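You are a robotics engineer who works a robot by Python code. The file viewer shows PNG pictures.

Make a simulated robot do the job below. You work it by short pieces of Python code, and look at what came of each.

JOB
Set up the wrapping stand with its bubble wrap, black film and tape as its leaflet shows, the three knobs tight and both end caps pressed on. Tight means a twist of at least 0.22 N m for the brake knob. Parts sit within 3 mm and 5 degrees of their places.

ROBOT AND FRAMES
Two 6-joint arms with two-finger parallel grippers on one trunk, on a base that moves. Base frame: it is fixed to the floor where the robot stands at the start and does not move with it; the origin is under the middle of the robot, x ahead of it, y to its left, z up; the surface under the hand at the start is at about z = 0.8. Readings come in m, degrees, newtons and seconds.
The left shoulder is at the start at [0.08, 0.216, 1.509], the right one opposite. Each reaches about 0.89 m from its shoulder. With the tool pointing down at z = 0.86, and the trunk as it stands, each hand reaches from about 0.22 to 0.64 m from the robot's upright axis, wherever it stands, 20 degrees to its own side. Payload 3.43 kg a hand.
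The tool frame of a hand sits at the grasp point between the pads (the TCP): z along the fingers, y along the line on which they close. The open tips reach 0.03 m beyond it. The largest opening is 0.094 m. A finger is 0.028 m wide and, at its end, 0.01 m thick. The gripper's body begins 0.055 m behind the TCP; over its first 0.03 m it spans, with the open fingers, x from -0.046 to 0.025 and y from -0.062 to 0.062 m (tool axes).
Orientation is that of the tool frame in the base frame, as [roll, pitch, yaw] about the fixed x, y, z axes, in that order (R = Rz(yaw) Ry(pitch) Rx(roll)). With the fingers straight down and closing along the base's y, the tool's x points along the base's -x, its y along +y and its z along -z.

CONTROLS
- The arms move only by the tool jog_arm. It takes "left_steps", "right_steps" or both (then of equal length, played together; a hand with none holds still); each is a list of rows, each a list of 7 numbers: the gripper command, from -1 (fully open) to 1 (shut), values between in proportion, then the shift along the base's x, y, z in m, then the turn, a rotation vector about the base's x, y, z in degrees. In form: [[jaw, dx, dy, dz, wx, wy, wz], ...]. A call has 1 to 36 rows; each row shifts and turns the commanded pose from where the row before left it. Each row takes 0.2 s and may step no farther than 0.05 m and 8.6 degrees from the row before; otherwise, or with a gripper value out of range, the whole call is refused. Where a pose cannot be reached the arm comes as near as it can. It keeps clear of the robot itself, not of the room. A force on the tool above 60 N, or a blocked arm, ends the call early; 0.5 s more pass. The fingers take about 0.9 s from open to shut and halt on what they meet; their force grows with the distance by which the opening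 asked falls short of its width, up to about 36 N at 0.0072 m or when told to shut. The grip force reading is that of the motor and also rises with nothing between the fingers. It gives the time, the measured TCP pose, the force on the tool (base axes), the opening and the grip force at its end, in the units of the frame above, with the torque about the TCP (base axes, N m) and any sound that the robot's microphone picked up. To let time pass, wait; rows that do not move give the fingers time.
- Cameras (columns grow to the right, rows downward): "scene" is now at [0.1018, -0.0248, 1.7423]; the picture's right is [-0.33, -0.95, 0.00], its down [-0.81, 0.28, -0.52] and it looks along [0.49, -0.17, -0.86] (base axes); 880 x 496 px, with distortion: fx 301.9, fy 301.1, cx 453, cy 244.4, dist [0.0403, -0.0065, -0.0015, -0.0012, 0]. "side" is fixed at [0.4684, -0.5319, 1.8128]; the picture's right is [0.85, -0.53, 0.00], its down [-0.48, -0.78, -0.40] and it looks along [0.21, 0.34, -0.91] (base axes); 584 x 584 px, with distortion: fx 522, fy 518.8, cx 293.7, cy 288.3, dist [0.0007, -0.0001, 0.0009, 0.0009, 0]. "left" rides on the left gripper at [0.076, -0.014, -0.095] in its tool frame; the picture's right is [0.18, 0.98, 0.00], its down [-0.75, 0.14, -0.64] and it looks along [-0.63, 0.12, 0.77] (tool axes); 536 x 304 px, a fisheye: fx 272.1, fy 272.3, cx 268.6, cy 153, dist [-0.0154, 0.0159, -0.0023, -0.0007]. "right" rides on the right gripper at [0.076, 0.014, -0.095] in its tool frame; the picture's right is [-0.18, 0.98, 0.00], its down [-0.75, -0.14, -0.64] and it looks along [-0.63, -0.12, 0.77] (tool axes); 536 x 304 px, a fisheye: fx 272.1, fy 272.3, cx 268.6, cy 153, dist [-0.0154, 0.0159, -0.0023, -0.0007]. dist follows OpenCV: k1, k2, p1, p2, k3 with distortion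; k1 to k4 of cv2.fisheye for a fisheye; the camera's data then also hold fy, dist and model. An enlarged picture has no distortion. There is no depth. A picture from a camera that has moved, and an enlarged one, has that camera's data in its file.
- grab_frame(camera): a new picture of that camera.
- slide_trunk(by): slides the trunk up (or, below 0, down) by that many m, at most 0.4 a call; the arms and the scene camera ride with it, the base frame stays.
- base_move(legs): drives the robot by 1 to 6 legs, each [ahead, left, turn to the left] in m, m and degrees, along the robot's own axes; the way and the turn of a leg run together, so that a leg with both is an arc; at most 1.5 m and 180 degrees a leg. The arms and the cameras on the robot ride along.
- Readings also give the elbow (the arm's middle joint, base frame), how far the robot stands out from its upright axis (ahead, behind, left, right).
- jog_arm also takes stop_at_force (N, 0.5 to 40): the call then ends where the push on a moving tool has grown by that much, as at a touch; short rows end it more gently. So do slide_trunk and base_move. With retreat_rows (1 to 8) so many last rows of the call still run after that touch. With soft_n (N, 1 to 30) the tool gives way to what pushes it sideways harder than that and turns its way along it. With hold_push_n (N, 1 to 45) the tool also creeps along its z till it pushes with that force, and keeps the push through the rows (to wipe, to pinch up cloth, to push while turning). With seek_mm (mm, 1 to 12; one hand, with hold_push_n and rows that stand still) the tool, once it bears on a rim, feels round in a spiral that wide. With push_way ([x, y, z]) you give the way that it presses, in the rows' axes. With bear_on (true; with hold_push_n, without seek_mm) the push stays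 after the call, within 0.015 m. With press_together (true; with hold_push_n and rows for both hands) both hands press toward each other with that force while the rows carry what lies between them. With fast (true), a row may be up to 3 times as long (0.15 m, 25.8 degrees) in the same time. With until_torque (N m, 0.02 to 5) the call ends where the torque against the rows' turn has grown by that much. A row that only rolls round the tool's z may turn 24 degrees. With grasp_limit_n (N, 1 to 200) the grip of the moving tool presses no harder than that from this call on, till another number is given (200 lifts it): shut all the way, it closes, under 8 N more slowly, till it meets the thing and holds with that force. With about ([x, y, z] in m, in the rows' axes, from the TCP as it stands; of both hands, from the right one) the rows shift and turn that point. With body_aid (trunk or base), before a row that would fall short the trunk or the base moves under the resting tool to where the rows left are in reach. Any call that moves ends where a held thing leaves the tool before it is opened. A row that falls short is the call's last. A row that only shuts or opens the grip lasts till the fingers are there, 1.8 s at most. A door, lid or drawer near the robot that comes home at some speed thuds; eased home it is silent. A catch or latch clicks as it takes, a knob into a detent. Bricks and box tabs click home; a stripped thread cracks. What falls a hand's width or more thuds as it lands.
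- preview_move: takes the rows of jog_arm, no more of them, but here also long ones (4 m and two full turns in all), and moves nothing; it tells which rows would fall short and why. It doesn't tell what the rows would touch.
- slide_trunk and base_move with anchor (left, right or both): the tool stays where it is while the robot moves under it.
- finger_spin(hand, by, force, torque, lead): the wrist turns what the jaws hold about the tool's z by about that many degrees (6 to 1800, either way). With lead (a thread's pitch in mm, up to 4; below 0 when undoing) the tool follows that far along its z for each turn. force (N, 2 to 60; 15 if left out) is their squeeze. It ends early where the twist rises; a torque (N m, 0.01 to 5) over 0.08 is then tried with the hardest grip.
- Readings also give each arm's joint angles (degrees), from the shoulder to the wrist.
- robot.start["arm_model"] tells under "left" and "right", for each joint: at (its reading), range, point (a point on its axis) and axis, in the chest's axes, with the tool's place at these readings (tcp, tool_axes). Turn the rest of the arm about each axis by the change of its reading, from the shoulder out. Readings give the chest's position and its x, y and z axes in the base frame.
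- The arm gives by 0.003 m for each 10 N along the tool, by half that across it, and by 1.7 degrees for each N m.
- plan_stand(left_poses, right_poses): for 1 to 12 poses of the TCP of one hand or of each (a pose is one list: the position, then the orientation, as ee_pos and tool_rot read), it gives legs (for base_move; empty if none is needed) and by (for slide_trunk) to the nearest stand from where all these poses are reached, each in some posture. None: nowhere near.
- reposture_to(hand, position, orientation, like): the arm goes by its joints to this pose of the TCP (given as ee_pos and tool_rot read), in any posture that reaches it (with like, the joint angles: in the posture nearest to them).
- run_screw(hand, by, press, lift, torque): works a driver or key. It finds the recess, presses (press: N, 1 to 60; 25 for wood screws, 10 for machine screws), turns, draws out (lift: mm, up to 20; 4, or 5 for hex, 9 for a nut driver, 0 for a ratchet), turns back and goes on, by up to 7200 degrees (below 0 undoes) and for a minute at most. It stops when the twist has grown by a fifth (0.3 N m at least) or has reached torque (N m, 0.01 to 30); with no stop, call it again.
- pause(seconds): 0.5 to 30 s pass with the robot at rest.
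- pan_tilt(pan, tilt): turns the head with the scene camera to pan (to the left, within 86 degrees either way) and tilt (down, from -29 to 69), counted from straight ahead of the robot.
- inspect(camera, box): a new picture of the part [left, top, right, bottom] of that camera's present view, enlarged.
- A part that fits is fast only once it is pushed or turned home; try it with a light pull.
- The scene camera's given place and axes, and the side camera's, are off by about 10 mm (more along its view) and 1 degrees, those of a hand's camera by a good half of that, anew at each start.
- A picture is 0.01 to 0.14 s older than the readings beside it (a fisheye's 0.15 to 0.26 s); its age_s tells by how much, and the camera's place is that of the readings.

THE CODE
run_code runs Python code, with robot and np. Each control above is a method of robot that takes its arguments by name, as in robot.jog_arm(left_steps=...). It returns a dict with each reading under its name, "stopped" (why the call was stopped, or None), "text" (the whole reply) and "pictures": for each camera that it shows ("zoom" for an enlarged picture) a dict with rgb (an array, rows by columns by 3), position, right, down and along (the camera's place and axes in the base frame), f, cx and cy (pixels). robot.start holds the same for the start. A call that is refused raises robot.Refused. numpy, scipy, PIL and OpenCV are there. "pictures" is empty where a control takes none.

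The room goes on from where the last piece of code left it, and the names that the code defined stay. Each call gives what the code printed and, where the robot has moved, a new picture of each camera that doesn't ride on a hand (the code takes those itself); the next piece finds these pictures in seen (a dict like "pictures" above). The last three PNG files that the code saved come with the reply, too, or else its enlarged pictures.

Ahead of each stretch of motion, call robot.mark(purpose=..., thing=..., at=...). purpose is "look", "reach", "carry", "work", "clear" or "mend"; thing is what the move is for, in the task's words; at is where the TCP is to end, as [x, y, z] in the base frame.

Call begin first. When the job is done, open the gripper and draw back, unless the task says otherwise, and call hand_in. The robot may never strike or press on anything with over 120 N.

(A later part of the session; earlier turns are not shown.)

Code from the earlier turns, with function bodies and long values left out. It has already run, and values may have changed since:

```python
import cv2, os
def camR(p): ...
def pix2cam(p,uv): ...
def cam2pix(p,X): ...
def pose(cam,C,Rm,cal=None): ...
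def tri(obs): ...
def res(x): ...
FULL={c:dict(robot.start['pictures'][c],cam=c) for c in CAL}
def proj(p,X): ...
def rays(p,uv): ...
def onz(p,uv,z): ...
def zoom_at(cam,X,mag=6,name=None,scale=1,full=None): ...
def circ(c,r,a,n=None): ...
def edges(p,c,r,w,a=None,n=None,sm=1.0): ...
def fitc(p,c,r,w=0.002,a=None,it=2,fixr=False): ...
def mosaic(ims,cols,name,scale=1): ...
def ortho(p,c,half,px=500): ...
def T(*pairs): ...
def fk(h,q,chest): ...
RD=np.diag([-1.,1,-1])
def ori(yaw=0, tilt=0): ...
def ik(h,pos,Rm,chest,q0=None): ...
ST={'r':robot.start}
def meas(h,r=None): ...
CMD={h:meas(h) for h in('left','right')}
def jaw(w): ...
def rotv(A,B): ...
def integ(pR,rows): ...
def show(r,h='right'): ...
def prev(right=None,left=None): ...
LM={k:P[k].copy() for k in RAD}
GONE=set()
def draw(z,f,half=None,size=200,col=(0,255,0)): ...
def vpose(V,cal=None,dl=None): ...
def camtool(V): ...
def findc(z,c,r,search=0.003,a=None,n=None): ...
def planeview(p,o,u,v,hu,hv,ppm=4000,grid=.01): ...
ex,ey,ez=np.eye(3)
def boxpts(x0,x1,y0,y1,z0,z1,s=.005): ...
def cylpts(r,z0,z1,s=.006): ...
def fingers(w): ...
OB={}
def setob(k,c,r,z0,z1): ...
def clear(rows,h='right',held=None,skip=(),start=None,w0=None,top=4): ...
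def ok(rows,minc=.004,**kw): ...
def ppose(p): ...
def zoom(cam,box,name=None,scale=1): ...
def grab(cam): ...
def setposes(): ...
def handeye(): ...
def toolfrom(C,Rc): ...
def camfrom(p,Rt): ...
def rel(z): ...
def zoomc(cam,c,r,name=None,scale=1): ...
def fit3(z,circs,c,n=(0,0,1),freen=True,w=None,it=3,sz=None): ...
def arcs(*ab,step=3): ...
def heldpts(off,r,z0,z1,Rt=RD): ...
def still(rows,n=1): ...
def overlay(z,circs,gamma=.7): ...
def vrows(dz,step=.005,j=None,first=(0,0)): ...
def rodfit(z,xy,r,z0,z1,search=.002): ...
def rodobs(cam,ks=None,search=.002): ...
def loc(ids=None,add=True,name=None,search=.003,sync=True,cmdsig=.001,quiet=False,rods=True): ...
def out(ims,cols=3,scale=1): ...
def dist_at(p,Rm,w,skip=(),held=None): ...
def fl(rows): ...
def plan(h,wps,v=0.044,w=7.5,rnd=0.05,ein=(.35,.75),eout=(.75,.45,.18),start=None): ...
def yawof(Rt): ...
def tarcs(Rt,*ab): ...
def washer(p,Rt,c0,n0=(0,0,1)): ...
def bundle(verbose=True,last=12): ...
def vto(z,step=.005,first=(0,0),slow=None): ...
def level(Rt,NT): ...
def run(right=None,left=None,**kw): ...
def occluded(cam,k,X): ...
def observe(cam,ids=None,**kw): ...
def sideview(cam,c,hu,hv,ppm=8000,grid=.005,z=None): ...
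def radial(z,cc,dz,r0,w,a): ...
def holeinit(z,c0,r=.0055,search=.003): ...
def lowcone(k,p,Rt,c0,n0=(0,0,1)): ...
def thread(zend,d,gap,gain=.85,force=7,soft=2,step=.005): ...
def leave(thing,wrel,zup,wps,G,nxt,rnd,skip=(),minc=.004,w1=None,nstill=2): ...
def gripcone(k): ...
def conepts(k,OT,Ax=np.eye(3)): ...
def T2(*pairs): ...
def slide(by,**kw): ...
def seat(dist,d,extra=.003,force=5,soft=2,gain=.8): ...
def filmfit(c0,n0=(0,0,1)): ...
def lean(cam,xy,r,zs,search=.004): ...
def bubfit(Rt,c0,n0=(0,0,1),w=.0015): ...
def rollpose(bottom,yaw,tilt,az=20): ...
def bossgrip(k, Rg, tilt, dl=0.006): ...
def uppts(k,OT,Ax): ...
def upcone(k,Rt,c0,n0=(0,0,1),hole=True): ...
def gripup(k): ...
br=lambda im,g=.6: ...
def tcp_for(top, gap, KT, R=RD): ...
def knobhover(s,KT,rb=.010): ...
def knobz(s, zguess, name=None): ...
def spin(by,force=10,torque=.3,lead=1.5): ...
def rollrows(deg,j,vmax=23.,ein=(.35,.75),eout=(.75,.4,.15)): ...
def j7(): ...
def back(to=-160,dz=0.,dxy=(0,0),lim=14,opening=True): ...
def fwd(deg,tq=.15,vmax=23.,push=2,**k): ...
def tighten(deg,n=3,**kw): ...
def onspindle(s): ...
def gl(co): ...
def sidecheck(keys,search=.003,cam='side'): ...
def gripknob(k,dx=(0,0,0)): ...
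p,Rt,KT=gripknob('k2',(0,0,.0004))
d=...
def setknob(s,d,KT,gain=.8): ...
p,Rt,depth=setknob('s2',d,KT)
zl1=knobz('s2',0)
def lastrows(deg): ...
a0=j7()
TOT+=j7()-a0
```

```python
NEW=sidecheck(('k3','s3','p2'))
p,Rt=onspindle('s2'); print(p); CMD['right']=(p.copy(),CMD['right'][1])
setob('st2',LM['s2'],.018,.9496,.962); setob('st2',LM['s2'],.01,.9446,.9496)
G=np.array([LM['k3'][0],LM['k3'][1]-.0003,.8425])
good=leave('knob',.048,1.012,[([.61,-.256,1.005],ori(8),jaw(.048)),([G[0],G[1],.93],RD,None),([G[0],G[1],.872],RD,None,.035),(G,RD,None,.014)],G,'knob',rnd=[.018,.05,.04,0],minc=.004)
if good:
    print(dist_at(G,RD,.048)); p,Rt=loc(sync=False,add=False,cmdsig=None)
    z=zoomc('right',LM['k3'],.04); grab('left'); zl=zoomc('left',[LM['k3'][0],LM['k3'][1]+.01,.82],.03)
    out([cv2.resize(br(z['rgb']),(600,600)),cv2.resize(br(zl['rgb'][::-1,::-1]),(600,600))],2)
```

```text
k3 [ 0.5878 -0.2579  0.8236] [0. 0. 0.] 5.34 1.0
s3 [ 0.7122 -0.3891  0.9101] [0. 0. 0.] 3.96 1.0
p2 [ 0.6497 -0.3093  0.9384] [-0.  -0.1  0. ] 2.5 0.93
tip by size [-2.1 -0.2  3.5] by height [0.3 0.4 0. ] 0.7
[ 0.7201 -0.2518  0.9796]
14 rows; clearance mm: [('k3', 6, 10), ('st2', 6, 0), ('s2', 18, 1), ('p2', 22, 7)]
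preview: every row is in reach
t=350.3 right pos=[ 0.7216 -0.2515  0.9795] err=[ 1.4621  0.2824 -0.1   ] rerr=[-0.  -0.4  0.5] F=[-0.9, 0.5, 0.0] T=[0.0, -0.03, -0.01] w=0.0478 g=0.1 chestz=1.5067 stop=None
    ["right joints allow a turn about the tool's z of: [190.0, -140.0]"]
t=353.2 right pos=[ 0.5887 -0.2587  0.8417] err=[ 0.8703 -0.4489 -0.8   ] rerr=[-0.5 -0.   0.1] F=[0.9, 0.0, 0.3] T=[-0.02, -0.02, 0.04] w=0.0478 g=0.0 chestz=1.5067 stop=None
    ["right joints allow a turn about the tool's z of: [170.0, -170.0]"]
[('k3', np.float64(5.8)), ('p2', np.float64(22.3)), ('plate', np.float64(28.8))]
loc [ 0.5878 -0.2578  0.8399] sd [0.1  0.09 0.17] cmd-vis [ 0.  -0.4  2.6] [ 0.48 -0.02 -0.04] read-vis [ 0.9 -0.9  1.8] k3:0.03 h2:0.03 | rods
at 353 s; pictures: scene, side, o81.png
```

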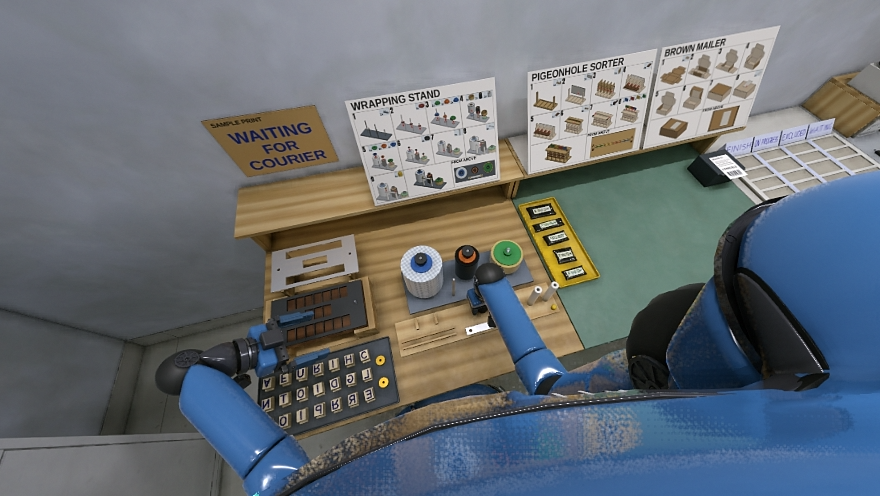

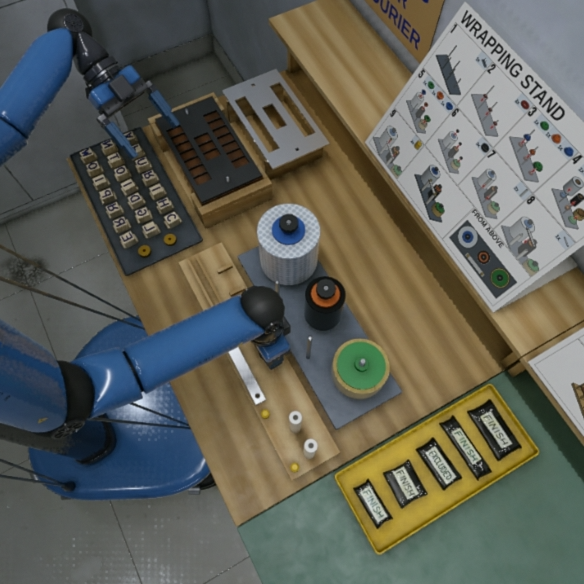

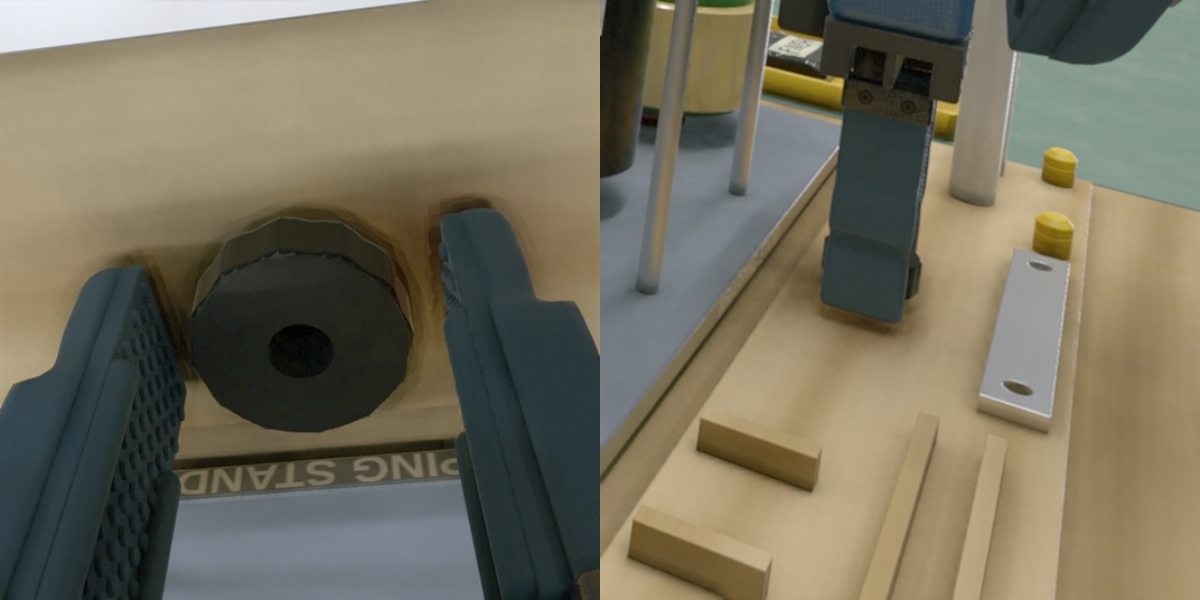

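```python
CMD['right']=(p.copy(),Rt)
r=run([[1.,0.,-.0005,0.]+[float(x) for x in rotv(Rt,RD)*[1,1,0]],[1.,0.,0,0,0,0,0]])
GONE.add('k3'); OB.pop('k3',None)
p,Rt=loc(sync=False,add=False,cmdsig=.001)
z=zoomc('right',LM['k3'],.024); c=holeinit(z,LM['k3'],.0053,.002); KT=(c-p)@Rt; print('hole',c,'in tool',KT*1000)
KN=np.vstack([cylpts(.018,KT[2],KT[2]+.012),cylpts(.01,KT[2]+.012,KT[2]+.017)])
CMD['right']=(p.copy(),Rt)
H=tcp_for(LM['s3'],.008,KT)+[-.0003,0.0002,0]; print(H)
rows=still(plan('right',[([p[0],p[1],.90],RD,None,.03),([.60,-.28,.995],RD),([H[0],H[1],.995],RD),(H,RD,None,.012)],rnd=[.03,.04,.03]),2)
if abs(ST['r']['right_grip_width']-.0335)<.002 and ok(rows,held=KN):
    robot.mark(purpose='carry',thing='knob',at=[float(x) for x in tcp_for(LM['s3'],-.011,KT)])
    run(rows); p,Rt=loc(sync=False,add=False)
    d,ims=knobhover('s3',KT); z=zoomc('right',p+Rt@KT,.04)
    out([ims[0],cv2.resize(br(z['rgb']),(600,600))],2)
```

```text
t=354.3 right pos=[ 0.5881 -0.2598  0.8422] err=[ 0.2895 -1.4938  2.2967] rerr=[ 0.3 -0.3  0.2] F=[-0.3, 0.4, 1.4] T=[0.0, -0.01, 0.0] w=0.0338 g=36.2 chestz=1.5067 stop=None
    ["right joints allow a turn about the tool's z of: [170.0, -170.0]"]
loc [ 0.5877 -0.2587  0.8408] sd [0.1  0.19 0.38] cmd-vis [ 0.1  0.4 -0.9] [-0.31  0.21 -0.03] read-vis [ 0.4 -1.1  1.4] h2:0.00 | rods p1:0.01
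hole [ 0.5879 -0.2582  0.8236] in tool [-0.1105  0.3604 17.1847]
[ 0.7118 -0.3892  0.9523]
15 rows; clearance mm: [('s3', 9, 12), ('p2', 21, 2), ('st3', 25, 12), ('plate', 27, 0)]
preview: every row is in reach
t=357.4 right pos=[ 0.7124 -0.3905  0.9529] err=[ 0.5842 -1.2559  0.6187] rerr=[-0.   0.3  0.1] F=[1.1, -0.6, 0.6] T=[0.0, -0.03, -0.04] w=0.0338 g=36.4 chestz=1.5067 stop=None
    ["right joints allow a turn about the tool's z of: [190.0, -150.0]"]
loc [ 0.7121 -0.39    0.9523] sd [0.37 0.51 0.36] cmd-vis [-0.2  0.7 -0. ] [-0.   -0.33 -0.05] read-vis [ 0.3 -0.5  0.6] s2:0.00 | rods 
KT now [-0.17  0.38 17.18] r 5.38 0.9444444444444444 bottom-top [-0.19 -0.53  8.02]
boss mid -0.58 dw -0.52 q 0
pilot mid -0.44 dw 0.08 q 2.3
thread mid -1.34 dw 0.2 q 2.3
u [0.9748 0.2229 0.    ] predicted along u -0.3
at 357 s; pictures: scene, side, o82.png
```

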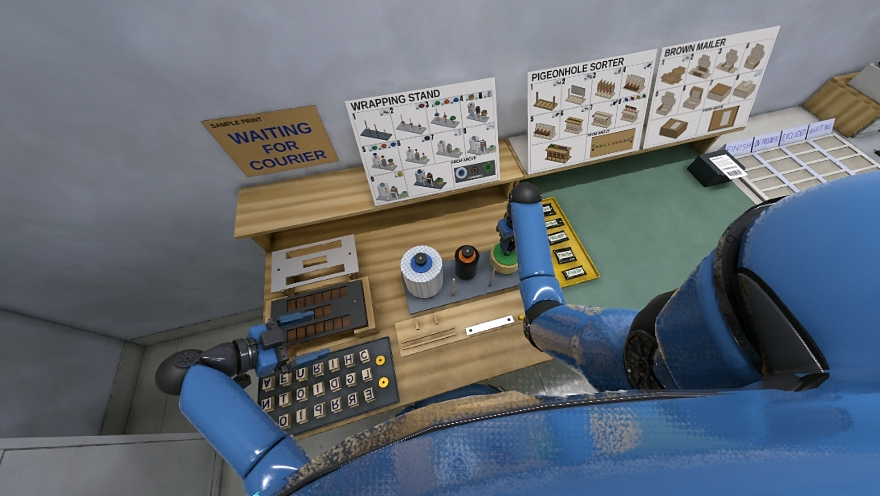

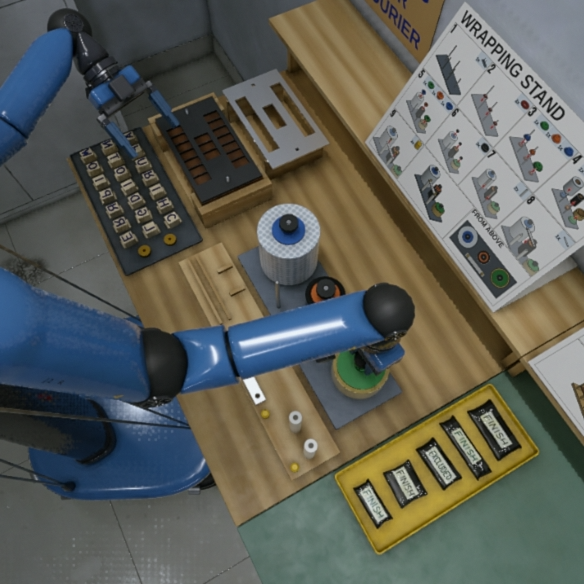

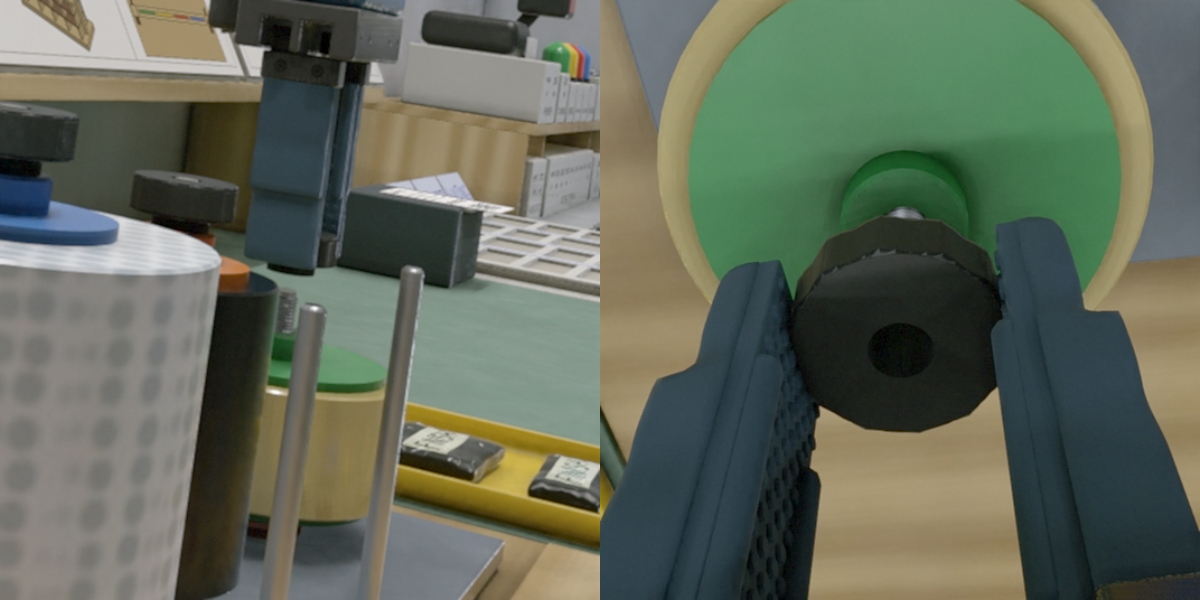

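```python
print([ (y,dist_at(np.array([LM['s3'][0],LM['s3'][1],.92]),ori(y),.046,skip=('s3','st3'))[0]) for y in range(-180,180,30)])
p,Rt,depth=setknob('s3',d,KT)
TOT=0
if depth<-.010:
    robot.mark(purpose='work',thing='knob',at=[float(p[0]),float(p[1]),float(p[2]-.008)])
    a0=j7(); r=fwd(160-j7(),push=4); TOT+=j7()-a0
zl1=knobz('s3',0); out([cv2.resize(br(zl1['rgb'][::-1,::-1]),(700,700))])
```

```text
[(-180, ('p2', np.float64(55.8))), (-150, ('p2', np.float64(56.4))), (-120, ('p2', np.float64(53.5))), (-90, ('st2', np.float64(52.0))), (-60, ('st2', np.float64(59.7))), (-30, ('st2', np.float64(58.1))), (0, ('p2', np.float64(55.8))), (30, ('p2', np.float64(56.4))), (60, ('p2', np.float64(53.5))), (90, ('p2', np.float64(56.4))), (120, ('p2', np.float64(62.3))), (150, ('p2', np.float64(57.8)))]
t=359.6 right pos=[ 0.7124 -0.3902  0.9335] err=[ 0.188  -0.6314  3.7186] rerr=[0.1 0.3 0.1] F=[-0.2, 0.5, 0.9] T=[0.02, 0.01, 0.02] w=0.0338 g=36.6 chestz=1.5067 stop=stopped in row 9 (right hand): the force on the tool changed by as much as was asked; the commanded pose now lies on the row's line, as far along as the tool got
    ["right joints allow a turn about the tool's z of: [190.0, -150.0]", "stopped in row 9 (right hand): the force on the tool changed by as much as was asked; the commanded pose now lies on the row's line, as far along as the tool got"]
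loc [ 0.7127 -0.39    0.9331] sd [0.86 0.86 0.88] cmd-vis [-0.8  0.5  0.4] [ 0.01 -0.04 -0.01] read-vis [-0.3 -0.2  0.4]  | rods 
bottom-top [  0.35  -0.45 -11.18]
preview: every row is in reach
t=362.4 right pos=[ 0.7131 -0.3903  0.933 ] err=[ 1.2 -0.8 -0.5] rerr=[ 0.  -0.  -0.2] F=[0.0, 0.0, 3.6] T=[0.02, -0.02, 0.03] w=0.0338 g=36.0 chestz=1.5067 stop=None
    ["right joints allow a turn about the tool's z of: [10.0, -330.0]"]
turned 178.2 j7 160.3
at 362 s; pictures: scene, side, o83.png
```

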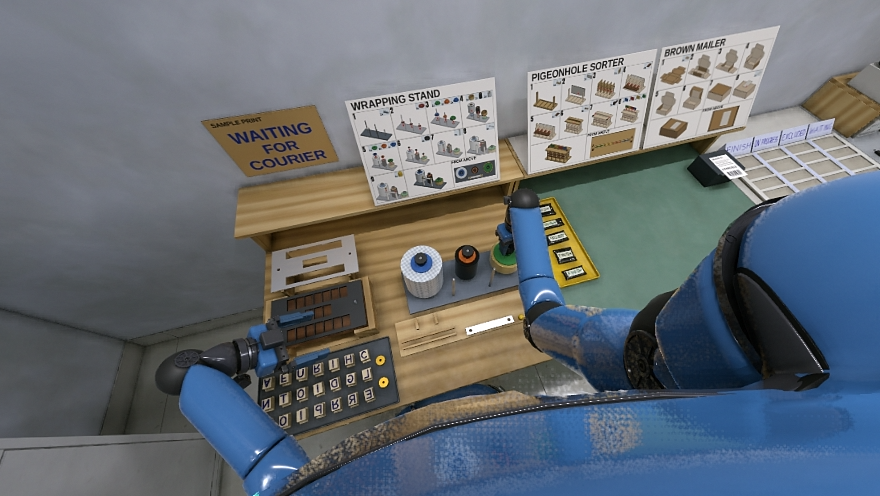

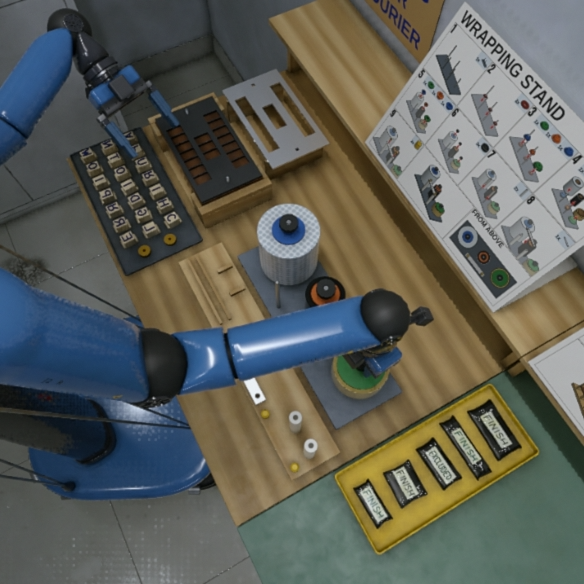

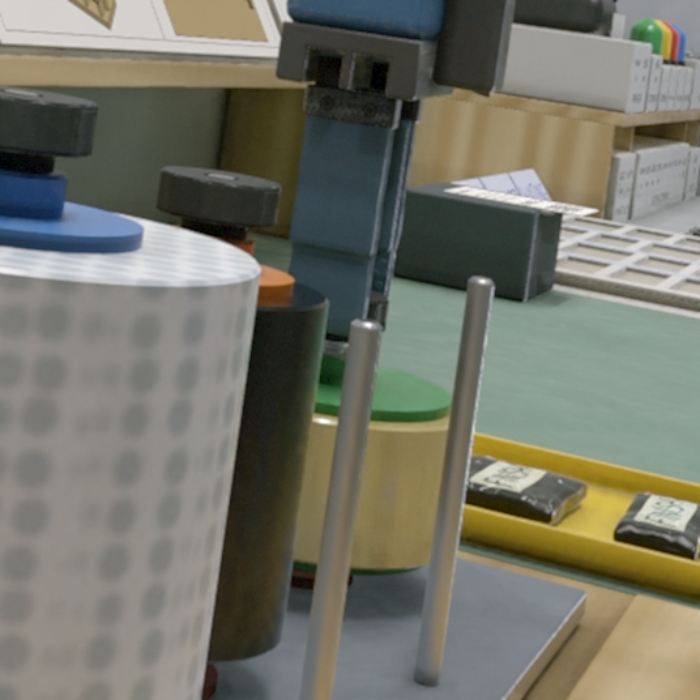

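```python
good=True
for i in range(4):
    r=back(-147,dz=.0006,lim=200)
    if r['stopped']: good=False; break
    a0=j7(); r=fwd(297,tq=.2); TOT+=j7()-a0
    if r['stopped']: good=False; break
print('TOT',TOT)
if good:
    r=back(-150,dz=.0006,lim=200)
    a0=j7(); r=run(lastrows(1500-TOT),until_torque=.55); TOT+=j7()-a0; print('TOT',TOT)
zl1=knobz('s3',0); out([cv2.resize(br(zl1['rgb'][::-1,::-1]),(700,700))])
```

```text
preview: every row is in reach
t=367.5 right pos=[ 0.7138 -0.3906  0.9322] err=[ 1.2 -1.  -1.4] rerr=[0.  0.1 0.1] F=[-0.6, -1.2, 0.9] T=[-0.04, 0.05, 0.01] w=0.0335 g=35.9 chestz=1.5067 stop=None
    ["right joints allow a turn about the tool's z of: [320.0, -20.0]"]
preview: every row is in reach
t=371.4 right pos=[ 0.7127 -0.3907  0.9311] err=[ 0.1 -1.1 -2.5] rerr=[-0.3 -0.2  0.2] F=[-0.3, -0.2, 3.3] T=[0.02, 0.0, 0.01] w=0.0335 g=36.0 chestz=1.5067 stop=None
    ["right joints allow a turn about the tool's z of: [20.0, -320.0]"]
turned 296.8 j7 149.8
preview: every row is in reach
t=377.1 right pos=[ 0.7132 -0.3901  0.9295] err=[ 1.  -0.1 -2.2] rerr=[ 0.4 -0.   0.3] F=[-1.0, 1.4, 0.2] T=[0.0, 0.02, -0.01] w=0.0335 g=36.1 chestz=1.5067 stop=None
    ["right joints allow a turn about the tool's z of: [320.0, -20.0]"]
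preview: every row is in reach
t=381.0 right pos=[ 0.7128 -0.389   0.9294] err=[ 0.6  1.  -2.3] rerr=[0.3 0.3 0. ] F=[-0.1, 1.9, 2.6] T=[0.03, 0.02, 0.04] w=0.0335 g=35.9 chestz=1.5068 stop=None
    ["right joints allow a turn about the tool's z of: [20.0, -320.0]"]
turned 297.3 j7 150.0
preview: every row is in reach
t=386.5 right pos=[ 0.7123 -0.3892  0.929 ] err=[ 0.  -0.9 -1. ] rerr=[-0.3 -0.1  0.2] F=[-0.1, -0.1, -0.7] T=[-0.03, -0.04, -0.03] w=0.0337 g=35.5 chestz=1.5065 stop=None
    ["right joints allow a turn about the tool's z of: [320.0, -20.0]"]
preview: every row is in reach
t=390.6 right pos=[ 0.7123 -0.3904  0.9279] err=[ 0.  -2.1 -2.1] rerr=[-0.  -0.3 -0.1] F=[-0.2, -0.8, 3.1] T=[0.02, 0.05, 0.0] w=0.0337 g=35.8 chestz=1.5075 stop=None
    ["right joints allow a turn about the tool's z of: [20.0, -320.0]"]
turned 296.9 j7 150.0
preview: every row is in reach
t=396.4 right pos=[ 0.7127 -0.3913  0.9279] err=[ 0.9 -1.6 -0.6] rerr=[0.4 0.2 0.2] F=[1.8, 2.0, 4.0] T=[0.03, 0.04, -0.01] w=0.0337 g=36.2 chestz=1.5069 stop=None
    ["right joints allow a turn about the tool's z of: [320.0, -20.0]"]
preview: every row is in reach
t=400.5 right pos=[ 0.7142 -0.3896  0.9271] err=[ 2.4  0.1 -1.4] rerr=[-0.2  0.3 -0.1] F=[1.0, 2.0, 1.0] T=[0.02, -0.03, 0.06] w=0.0337 g=35.7 chestz=1.5069 stop=None
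    ["right joints allow a turn about the tool's z of: [20.0, -320.0]"]
turned 297.3 j7 150.2
TOT 1366.4999999999998
preview: every row is in reach
t=405.5 right pos=[ 0.7131 -0.391   0.9264] err=[-0.6 -2.1 -1.3] rerr=[ 0.1 -0.2  0.6] F=[0.8, 3.4, -0.1] T=[-0.06, -0.04, -0.02] w=0.0337 g=35.9 chestz=1.5069 stop=None
    ["right joints allow a turn about the tool's z of: [320.0, -20.0]"]
t=409.5 right pos=[ 0.7112 -0.3892  0.9264] err=[-2.5 -0.3 -1.3] rerr=[-0.3  0.2  0.9] F=[-2.3, 3.2, 0.5] T=[-0.03, 0.0, 0.35] w=0.0337 g=36.7 chestz=1.5069 stop=None
    ["right joints allow a turn about the tool's z of: [190.0, -150.0]"]
TOT 1499.5999999999997
at 410 s; pictures: scene, side, o84.png
```

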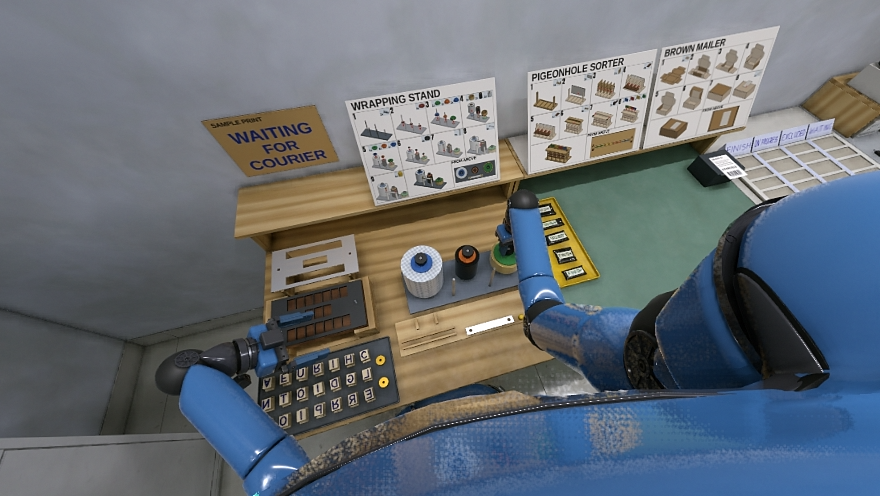

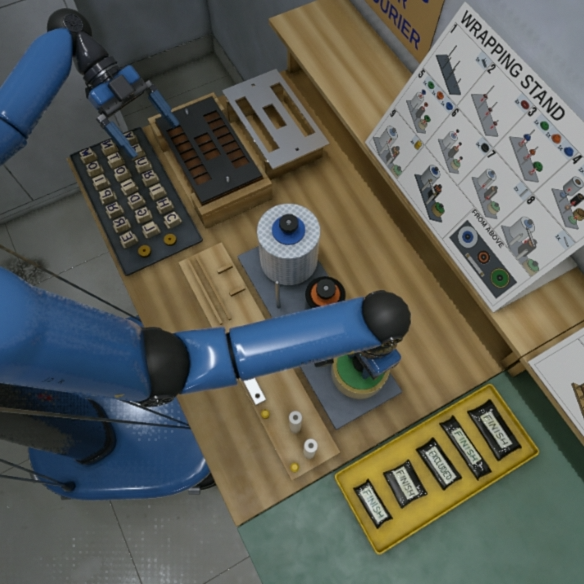

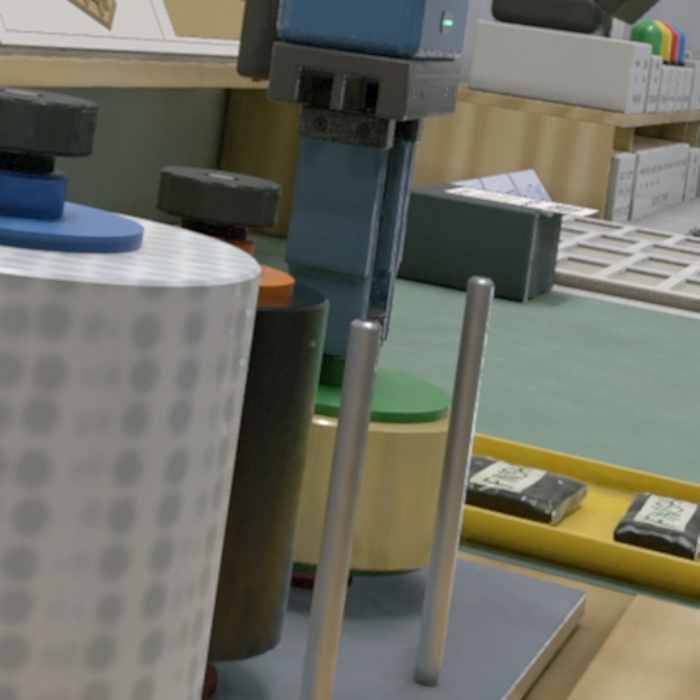

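```python
setob('st3',LM['s3'],.018,.8976,.9101); setob('st3',LM['s3'],.01,.8926,.8976)
NEW=sidecheck(('r1','r2','s1','s2','p1'))
for k in('p1','p2'):
    for y in(-20,0,20):
        print(k,y,[(zz,dist_at(np.array([LM[k][0],LM[k][1],zz]),ori(y),.032,skip=(k,))[:2]) for zz in(.90,.91,.915)])
pc=CMD['right'][0]
for k in('p1','p2'):
    for zz in(1.035,1.045,1.055,1.065):
        print(k,zz,ik('right',np.array([LM[k][0],LM[k][1],zz]),RD,np.array(ST['r']['chest position'])))
```

```text
r1 [ 0.5559 -0.4102  0.9166] [0. 0. 0.] 4.59 1.0
r2 [ 0.5528 -0.463   0.9166] [0. 0. 0.] 4.6 1.0
s1 [ 0.7288 -0.1117  0.9869] [ 0. -0.  0.] 4.0 1.0
s2 [ 0.7205 -0.2513  0.962 ] [0. 0. 0.] 4.01 1.0
p1 [ 0.6571 -0.1854  0.9384] [-0.1  0.   0. ] 2.49 0.91
p1 -20 [(0.9, [('st1', np.float64(-0.6)), ('st2', np.float64(19.4))]), (0.91, [('st1', np.float64(6.6)), ('st2', np.float64(19.7))]), (0.915, [('st1', np.float64(6.6)), ('st2', np.float64(21.0))])]
p1 0 [(0.9, [('st1', np.float64(-0.6)), ('st2', np.float64(20.9))]), (0.91, [('st1', np.float64(9.4)), ('st2', np.float64(20.9))]), (0.915, [('st1', np.float64(9.8)), ('st2', np.float64(20.9))])]
p1 20 [(0.9, [('st1', np.float64(-0.6)), ('st2', np.float64(14.8))]), (0.91, [('st1', np.float64(9.4)), ('st2', np.float64(15.1))]), (0.915, [('st1', np.float64(14.4)), ('st2', np.float64(16.8))])]
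p2 -20 [(0.9, [('st2', np.float64(15.5)), ('st3', np.float64(24.7))]), (0.91, [('st2', np.float64(15.8)), ('st3', np.float64(24.7))]), (0.915, [('st2', np.float64(17.4)), ('st3', np.float64(25.4))])]
p2 0 [(0.9, [('st2', np.float64(19.2)), ('st3', np.float64(19.4))]), (0.91, [('st3', np.float64(19.4)), ('st2', np.float64(19.5))]), (0.915, [('st3', np.float64(20.4)), ('st2', np.float64(20.8))])]
p2 20 [(0.9, [('st3', np.float64(19.1)), ('st2', np.float64(22.2))]), (0.91, [('st3', np.float64(19.1)), ('st2', np.float64(22.4))]), (0.915, [('st3', np.float64(20.1)), ('st2', np.float64(23.6))])]
p1 1.035 (array([ -10.8117,    4.3483,    0.    ,  108.9179,    0.0104, -113.274 ,   10.8177]), np.float64(2.5455783323542273e-13))
p1 1.045 (array([ -10.8115,    4.8014,    0.    ,  110.232 ,    0.0105, -115.    ,   10.8178]), np.float64(0.14523083405182796))
p1 1.055 (array([ -10.8112,    4.4684,    0.    ,  112.0265,    0.0109, -115.    ,   10.8178]), np.float64(5.270309773089556))
p1 1.065 (array([ -10.8108,    4.1615,    0.    ,  113.791 ,    0.0113, -115.    ,   10.8178]), np.float64(10.339517229665459))
p2 1.035 (array([   8.636 ,    2.8452,    0.    ,  110.7119,    0.0063, -113.5669,   -8.6316]), np.float64(2.2551246729213542e-13))
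p2 1.045 (array([   8.6361,    3.16  ,    0.    ,  112.1222,    0.0063, -115.    ,   -8.6316]), np.float64(1.0239617641680758))
p2 1.055 (array([   8.6363,    2.8212,    0.    ,  113.9185,    0.0066, -115.    ,   -8.6316]), np.float64(6.1090687601514295))
p2 1.065 (array([   8.6365,    2.5091,    0.    ,  115.684 ,    0.0068, -115.    ,   -8.6316]), np.float64(11.14218992357627))
at 410 s; pictures: 1581_zoom.png, 1582_zoom.png, 1583_zoom.png
```

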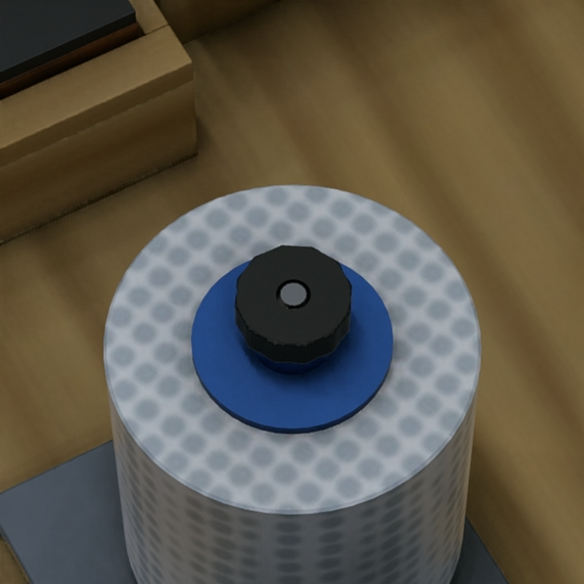

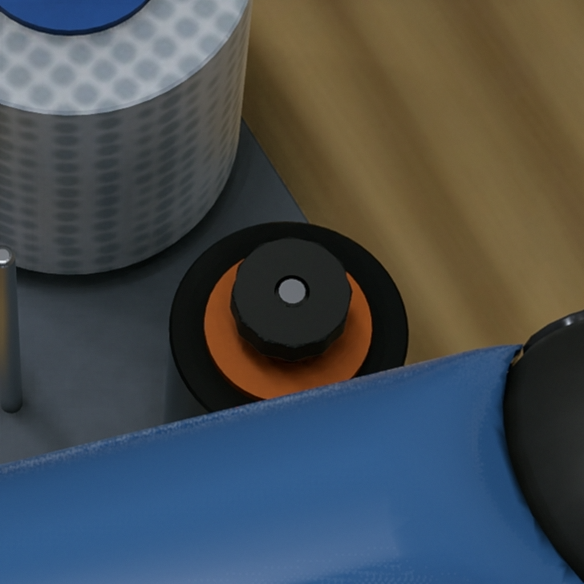

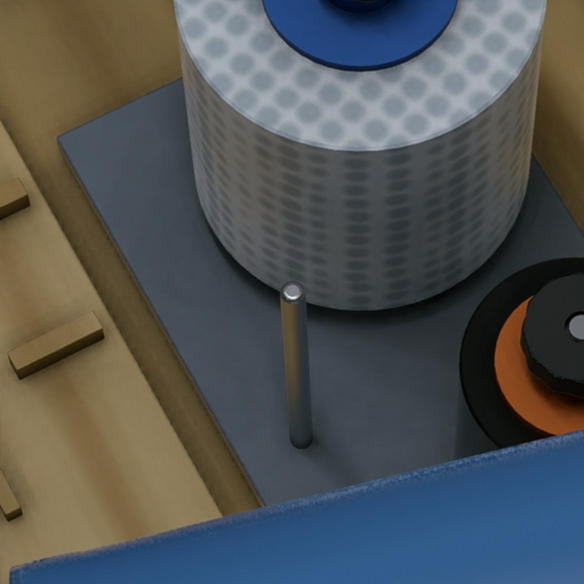

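```python
RT6=ori(0,6); ch=np.array(ST['r']['chest position'])
for k in('p1','p2'):
    print(k,dist_at(np.array([LM[k][0]-.0008,LM[k][1],.9086]),RT6,.032,skip=(k,)),[round(ik('right',np.array([LM[k][0],LM[k][1],zz]),RT6,ch)[0][5],1) for zz in(1.045,1.055,1.065)])
p,Rt=onspindle('s3'); print(p); CMD['right']=(p.copy()+[0,0,.0],CMD['right'][1])
G=np.array([LM['r1'][0]-.0008,LM['r1'][1]-.0003,.9026]); G2=np.array([LM['r2'][0]-.0008,LM['r2'][1]-.0003,.9026])
print(prev(right=plan('right',[([.7,-.39,.97],RD),(G2+[0,0,.06],RT6),(G2,RT6)])))
good=leave('knob',.048,.96,[([G[0],G[1],.975],RT6,jaw(.034)),([G[0],G[1],.945],RT6,None,.03),(G+[0,0,.001],RT6,None,.022)],G,'roller',rnd=[.018,.03,0],minc=.004)
if good:
    print(dist_at(G,RT6,.034)); p,Rt=loc(sync=False,add=False,cmdsig=None)
    z=zoomc('right',LM['r1'],.03)
    out([cv2.resize(br(z['rgb']),(608,608)),cv2.resize(br(FULL['right']['rgb']),(1072,608))],2)
```

```text
p1 [('st1', np.float64(10.0)), ('st2', np.float64(21.7)), ('s2', np.float64(38.7))] [np.float64(-109.6), np.float64(-111.4), np.float64(-113.2)]
p2 [('st3', np.float64(17.9)), ('st2', np.float64(24.3)), ('s2', np.float64(37.6))] [np.float64(-109.7), np.float64(-111.6), np.float64(-113.4)]
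tip by size [-0.8  0.7  3.1] by height [1.4 0.2 0. ] 0.6666666666666666
[ 0.7108 -0.3893  0.9264]
preview: every row is in reach
every row is in reach
12 rows; clearance mm: [('r1', 6, 6), ('st3', 6, 0), ('r2', 8, 9), ('s3', 19, 0)]
preview: every row is in reach
t=411.1 right pos=[ 0.7116 -0.3891  0.9261] err=[ 0.813  0.201 -0.3  ] rerr=[-0.3  0.3  0.5] F=[0.0, 0.2, 0.7] T=[-0.04, -0.02, -0.01] w=0.0476 g=0.1 chestz=1.5069 stop=None
    ["right joints allow a turn about the tool's z of: [190.0, -150.0]"]
t=413.7 right pos=[ 0.5568 -0.4111  0.9032] err=[ 1.7033 -0.6281 -0.4   ] rerr=[-0.2  0.1  0.5] F=[-0.2, 0.0, 0.1] T=[0.01, -0.03, 0.0] w=0.0334 g=0.0 chestz=1.5069 stop=None
    ["right joints allow a turn about the tool's z of: [200.0, -140.0]"]
[('r1', np.float64(5.7)), ('r2', np.float64(7.6)), ('c1', np.float64(54.4))]
loc [ 0.5566 -0.4107  0.9029] sd [0.13 0.07 0.11] cmd-vis [-1.5  0.2  0.7] [ 0.14 -0.06 -0.4 ] read-vis [ 0.2 -0.4  0.3] r1:0.01 r2:0.06 h1:0.15 | rods p1:0.03 p1:0.10 p2:0.07 p2:0.13 p2:0.12
at 414 s; pictures: scene, side
```

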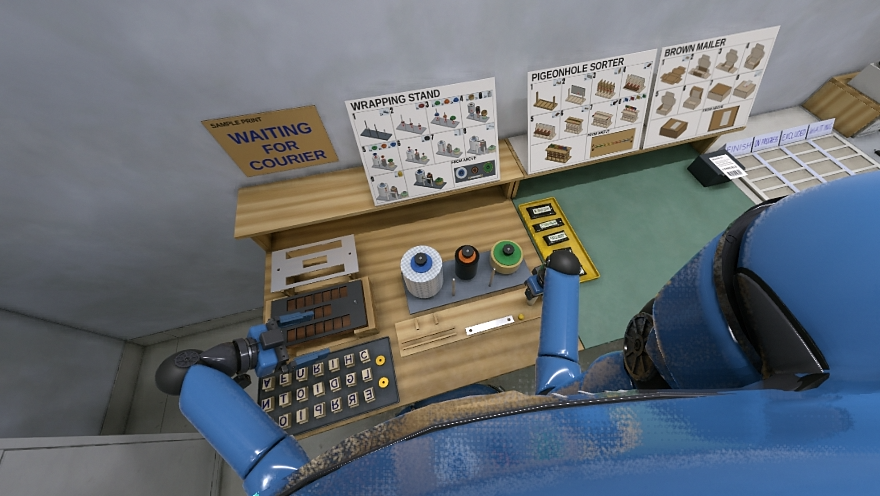

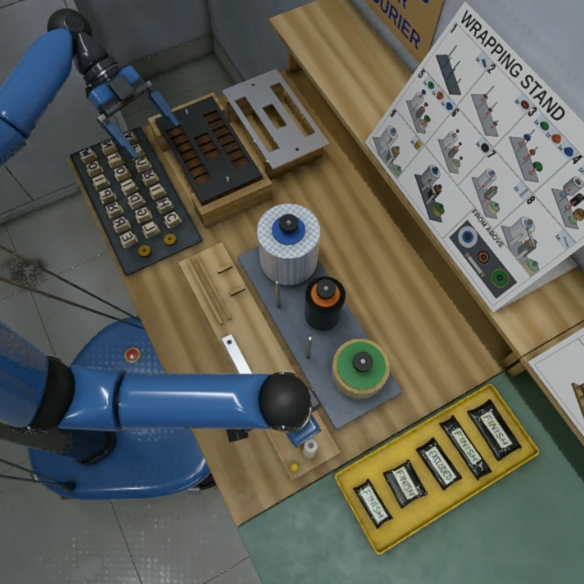

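```python
def griproller(k):
    r=run([[1.,0.,0,0,0,0,0]]); GONE.add(k); OB.pop(k,None)
    p,Rt=loc(sync=False,add=False,cmdsig=None)
    z=zoomc('right',LM[k],.016); c=holeinit(z,LM[k],.0046,.002); RTP=(c-p)@Rt; print('hole',c,'in tool',RTP*1000)
    lean('right',c[:2],.011,[(.812,.825),(.845,.86),(.89,.905)],.002)
    lean('left',c[:2],.011,[(.812,.825),(.845,.86)],.002)
    return p,Rt,RTP,c
p,Rt,RTP,c=griproller('r1')
NT=Rt.T@ez
```

```text
t=414.4 right pos=[ 0.5569 -0.4111  0.9029] err=[ 1.8033 -0.6281 -0.7   ] rerr=[-0.2  0.1  0.5] F=[0.1, 0.8, 0.2] T=[-0.02, -0.01, 0.01] w=0.0213 g=36.3 chestz=1.5069 stop=None
    ["right joints allow a turn about the tool's z of: [200.0, -140.0]"]
loc [ 0.5568 -0.4107  0.9023] sd [0.14 0.12 0.13] cmd-vis [-1.7  0.2  1.3] [ 0.15 -0.06 -0.41] read-vis [ 0.1 -0.4  0.6] r2:0.06 h1:0.17 | rods p1:0.06 p1:0.11 p2:0.07 p2:0.11 p2:0.12
hole [ 0.556  -0.4102  0.9166] in tool [ -0.7195   0.4759 -14.2913]
right 0.812 mid -0.03 dw 0.01 q 49.0
right 0.845 mid -0.05 dw -0.27 q 22.9
right 0.89 mid -1.09 dw -0.19 q 12.0
left 0.812 mid -0.54 dw -0.2 q 9.4
left 0.845 mid -0.52 dw 0.16 q 16.5
at 414 s; pictures: scene, side, 1618_zoom.png, 1620_zoom.png, 1621_zoom.png
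```

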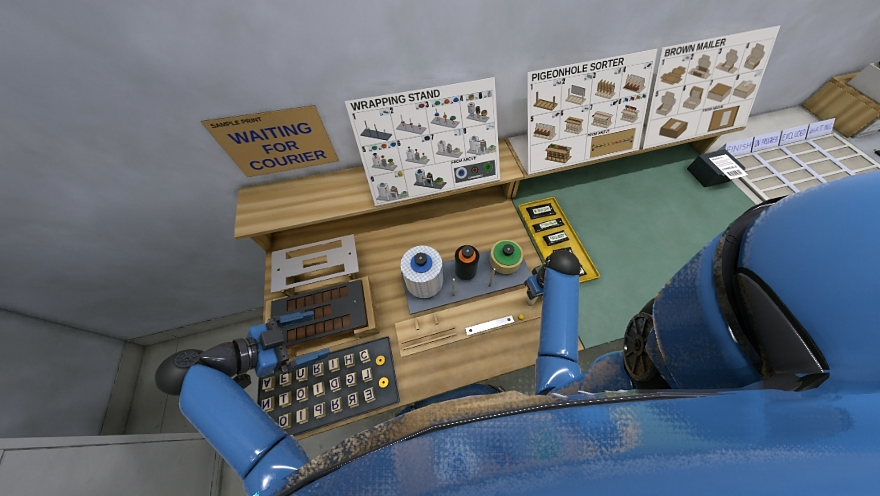

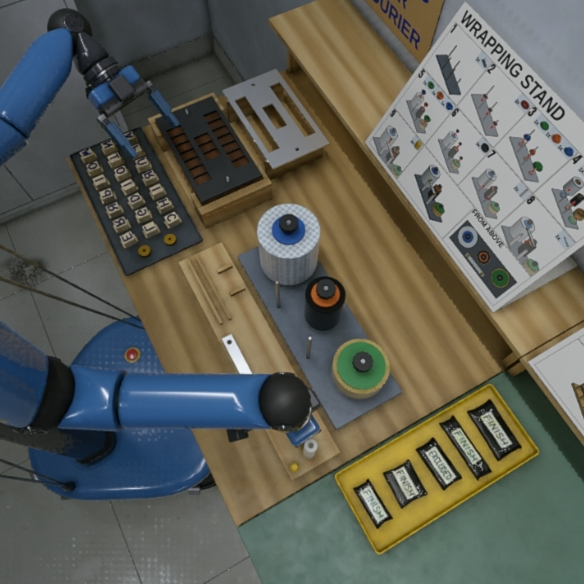

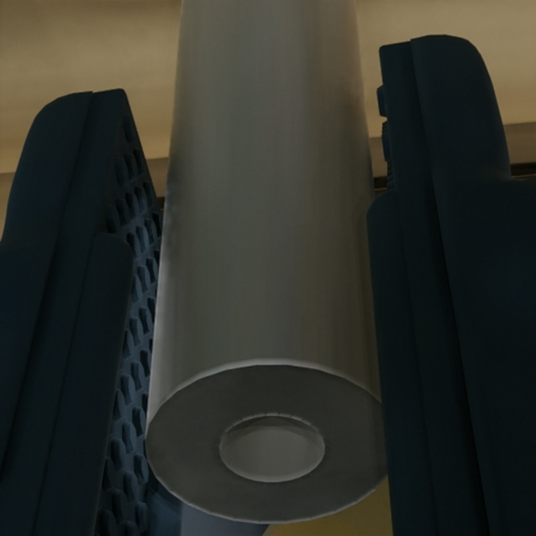

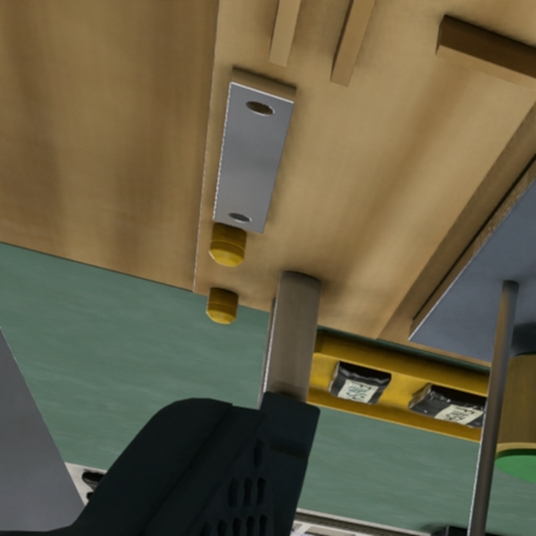

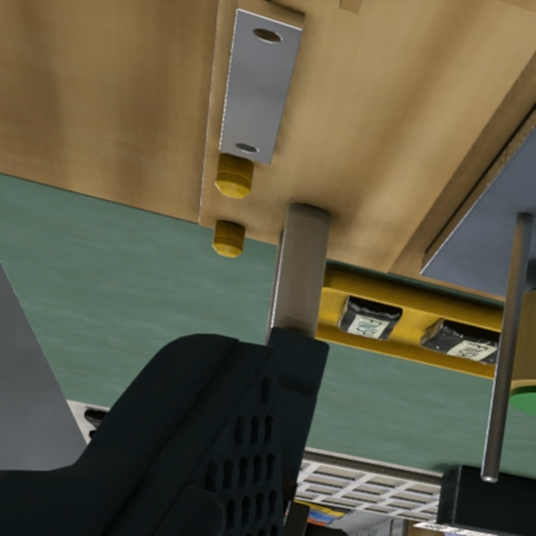

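```python
def rollerpts(RTP,NT):
    u=np.cross(NT,[0,1,0]); u/=np.linalg.norm(u); v=np.cross(NT,u); P_=cylpts(.011,0,.11); return RTP+P_[:,:1]*u+P_[:,1:2]*v-P_[:,2:]*NT
def rollerhover(k):
    p,Rt=ST['vis']; top=LM[k]; c0=p+Rt@RTP; grab('right')
    z=zoomc('right',c0,.016); c=holeinit(z,c0,.0046,.002); print('top in tool',((c-p)@Rt*1000).round(2)); n=Rt@NT; b=c-n*.11
    print('axis tilt',np.degrees(n[:2]).round(2),'bottom-top',((b-top)*1000).round(2))
    res={}
    for cam in('right','left'):
        grab(cam); z=zoomc(cam,[top[0],top[1],top[2]+.008],.022); C,_=ppose(z); h=np.array([top[0]-C[0],top[1]-C[1],0]); h/=np.linalg.norm(h); u=np.array([-h[1],h[0],0])
        fa=rodfit(z,top[:2],.011,b[2]+.003,b[2]+.012,.003); 
        z2=zoomc(cam,[top[0],top[1],top[2]-(.03 if cam=='right' else .01)],.022); fb=rodfit(z2,top[:2],.004,*((top[2]-.04,top[2]-.025) if cam=='right' else (top[2]-.015,top[2]-.004)),.003)
        z3=zoomc(cam,[top[0],top[1],b[2]+.05],.022); fc=rodfit(z3,top[:2],.011,b[2]+.045,b[2]+.058,.003)
        print(cam,'u',u.round(2),'pred',round((b-top)@u*1000,2),[(n_,round(q['mid']*1000,2),round(q['dw']*1000,2),round(q['q'])) for n_,q in(('roller low',fa),('roller mid',fc),('pin',fb)) if q]); res[cam]=z
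    return top-b,[cv2.resize(br(res['left']['rgb'][::-1,::-1]),(600,600)),cv2.resize(br(res['right']['rgb']),(600,600))]
RP=rollerpts(RTP,NT); CMD['right']=(p.copy(),Rt); RH=Rt.copy()
H=LM['p1']+[0,0,.008+.11]-RH@RTP+[-.0003,0,0]; print(H)
rows=still(plan('right',[([p[0],p[1],.95],RH,None,.03),([.615,-.23,1.05],RH),([H[0],H[1],1.06],RH),(H,RH,None,.012)],rnd=[.03,.04,.015]),2)
if ok(rows,held=RP):
    robot.mark(purpose='carry',thing='roller',at=[float(H[0]),float(H[1]),float(H[2]-.1338)])
    run(rows); p,Rt=loc(sync=False,add=False)
    d,ims=rollerhover('p1'); out(ims,2)
```

```text
[ 0.6576 -0.186   1.0421]
14 rows; clearance mm: [('p1', 10, 11), ('r2', 14, 0), ('st1', 32, 10), ('p2', 43, 5)]
preview: every row is in reach
t=417.5 right pos=[ 0.6573 -0.1867  1.0431] err=[-0.3062 -0.7367  0.9777] rerr=[ 0.2 -0.2  0.1] F=[0.4, 1.3, -0.8] T=[0.17, -0.08, 0.02] w=0.02 g=36.4 chestz=1.5069 stop=None
    ["right joints allow a turn about the tool's z of: [160.0, -180.0]"]
loc [ 0.6577 -0.1863  1.0423] sd [0.16 0.14 0.13] cmd-vis [-0.1  0.4 -0.2] [-0.17  0.08 -0.02] read-vis [-0.4 -0.4  0.8] s1:0.01 s3:0.06 | rods p1:-0.01 p1:0.03 p1:0.03 p2:-0.08 p2:-0.17 p2:-0.01 p2:0.06
top in tool [  1.02   2.42 -14.47]
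axis tilt [-0.08 -0.17] bottom-top [-1.88  1.83  8.18]
right u [0.16 0.99 0.  ] pred 1.51 [('roller low', np.float64(-0.71), np.float64(0.02), 42), ('roller mid', np.float64(-0.61), np.float64(-0.1), 3), ('pin', np.float64(-0.06), np.float64(-0.13), 3)]
left u [0.98 0.21 0.  ] pred -1.47 [('roller low', np.float64(-0.6), np.float64(0.07), 23), ('roller mid', np.float64(-0.5), np.float64(0.11), 9), ('pin', np.float64(-0.38), np.float64(-0.04), 7)]
at 417 s; pictures: scene, side, o86.png
```

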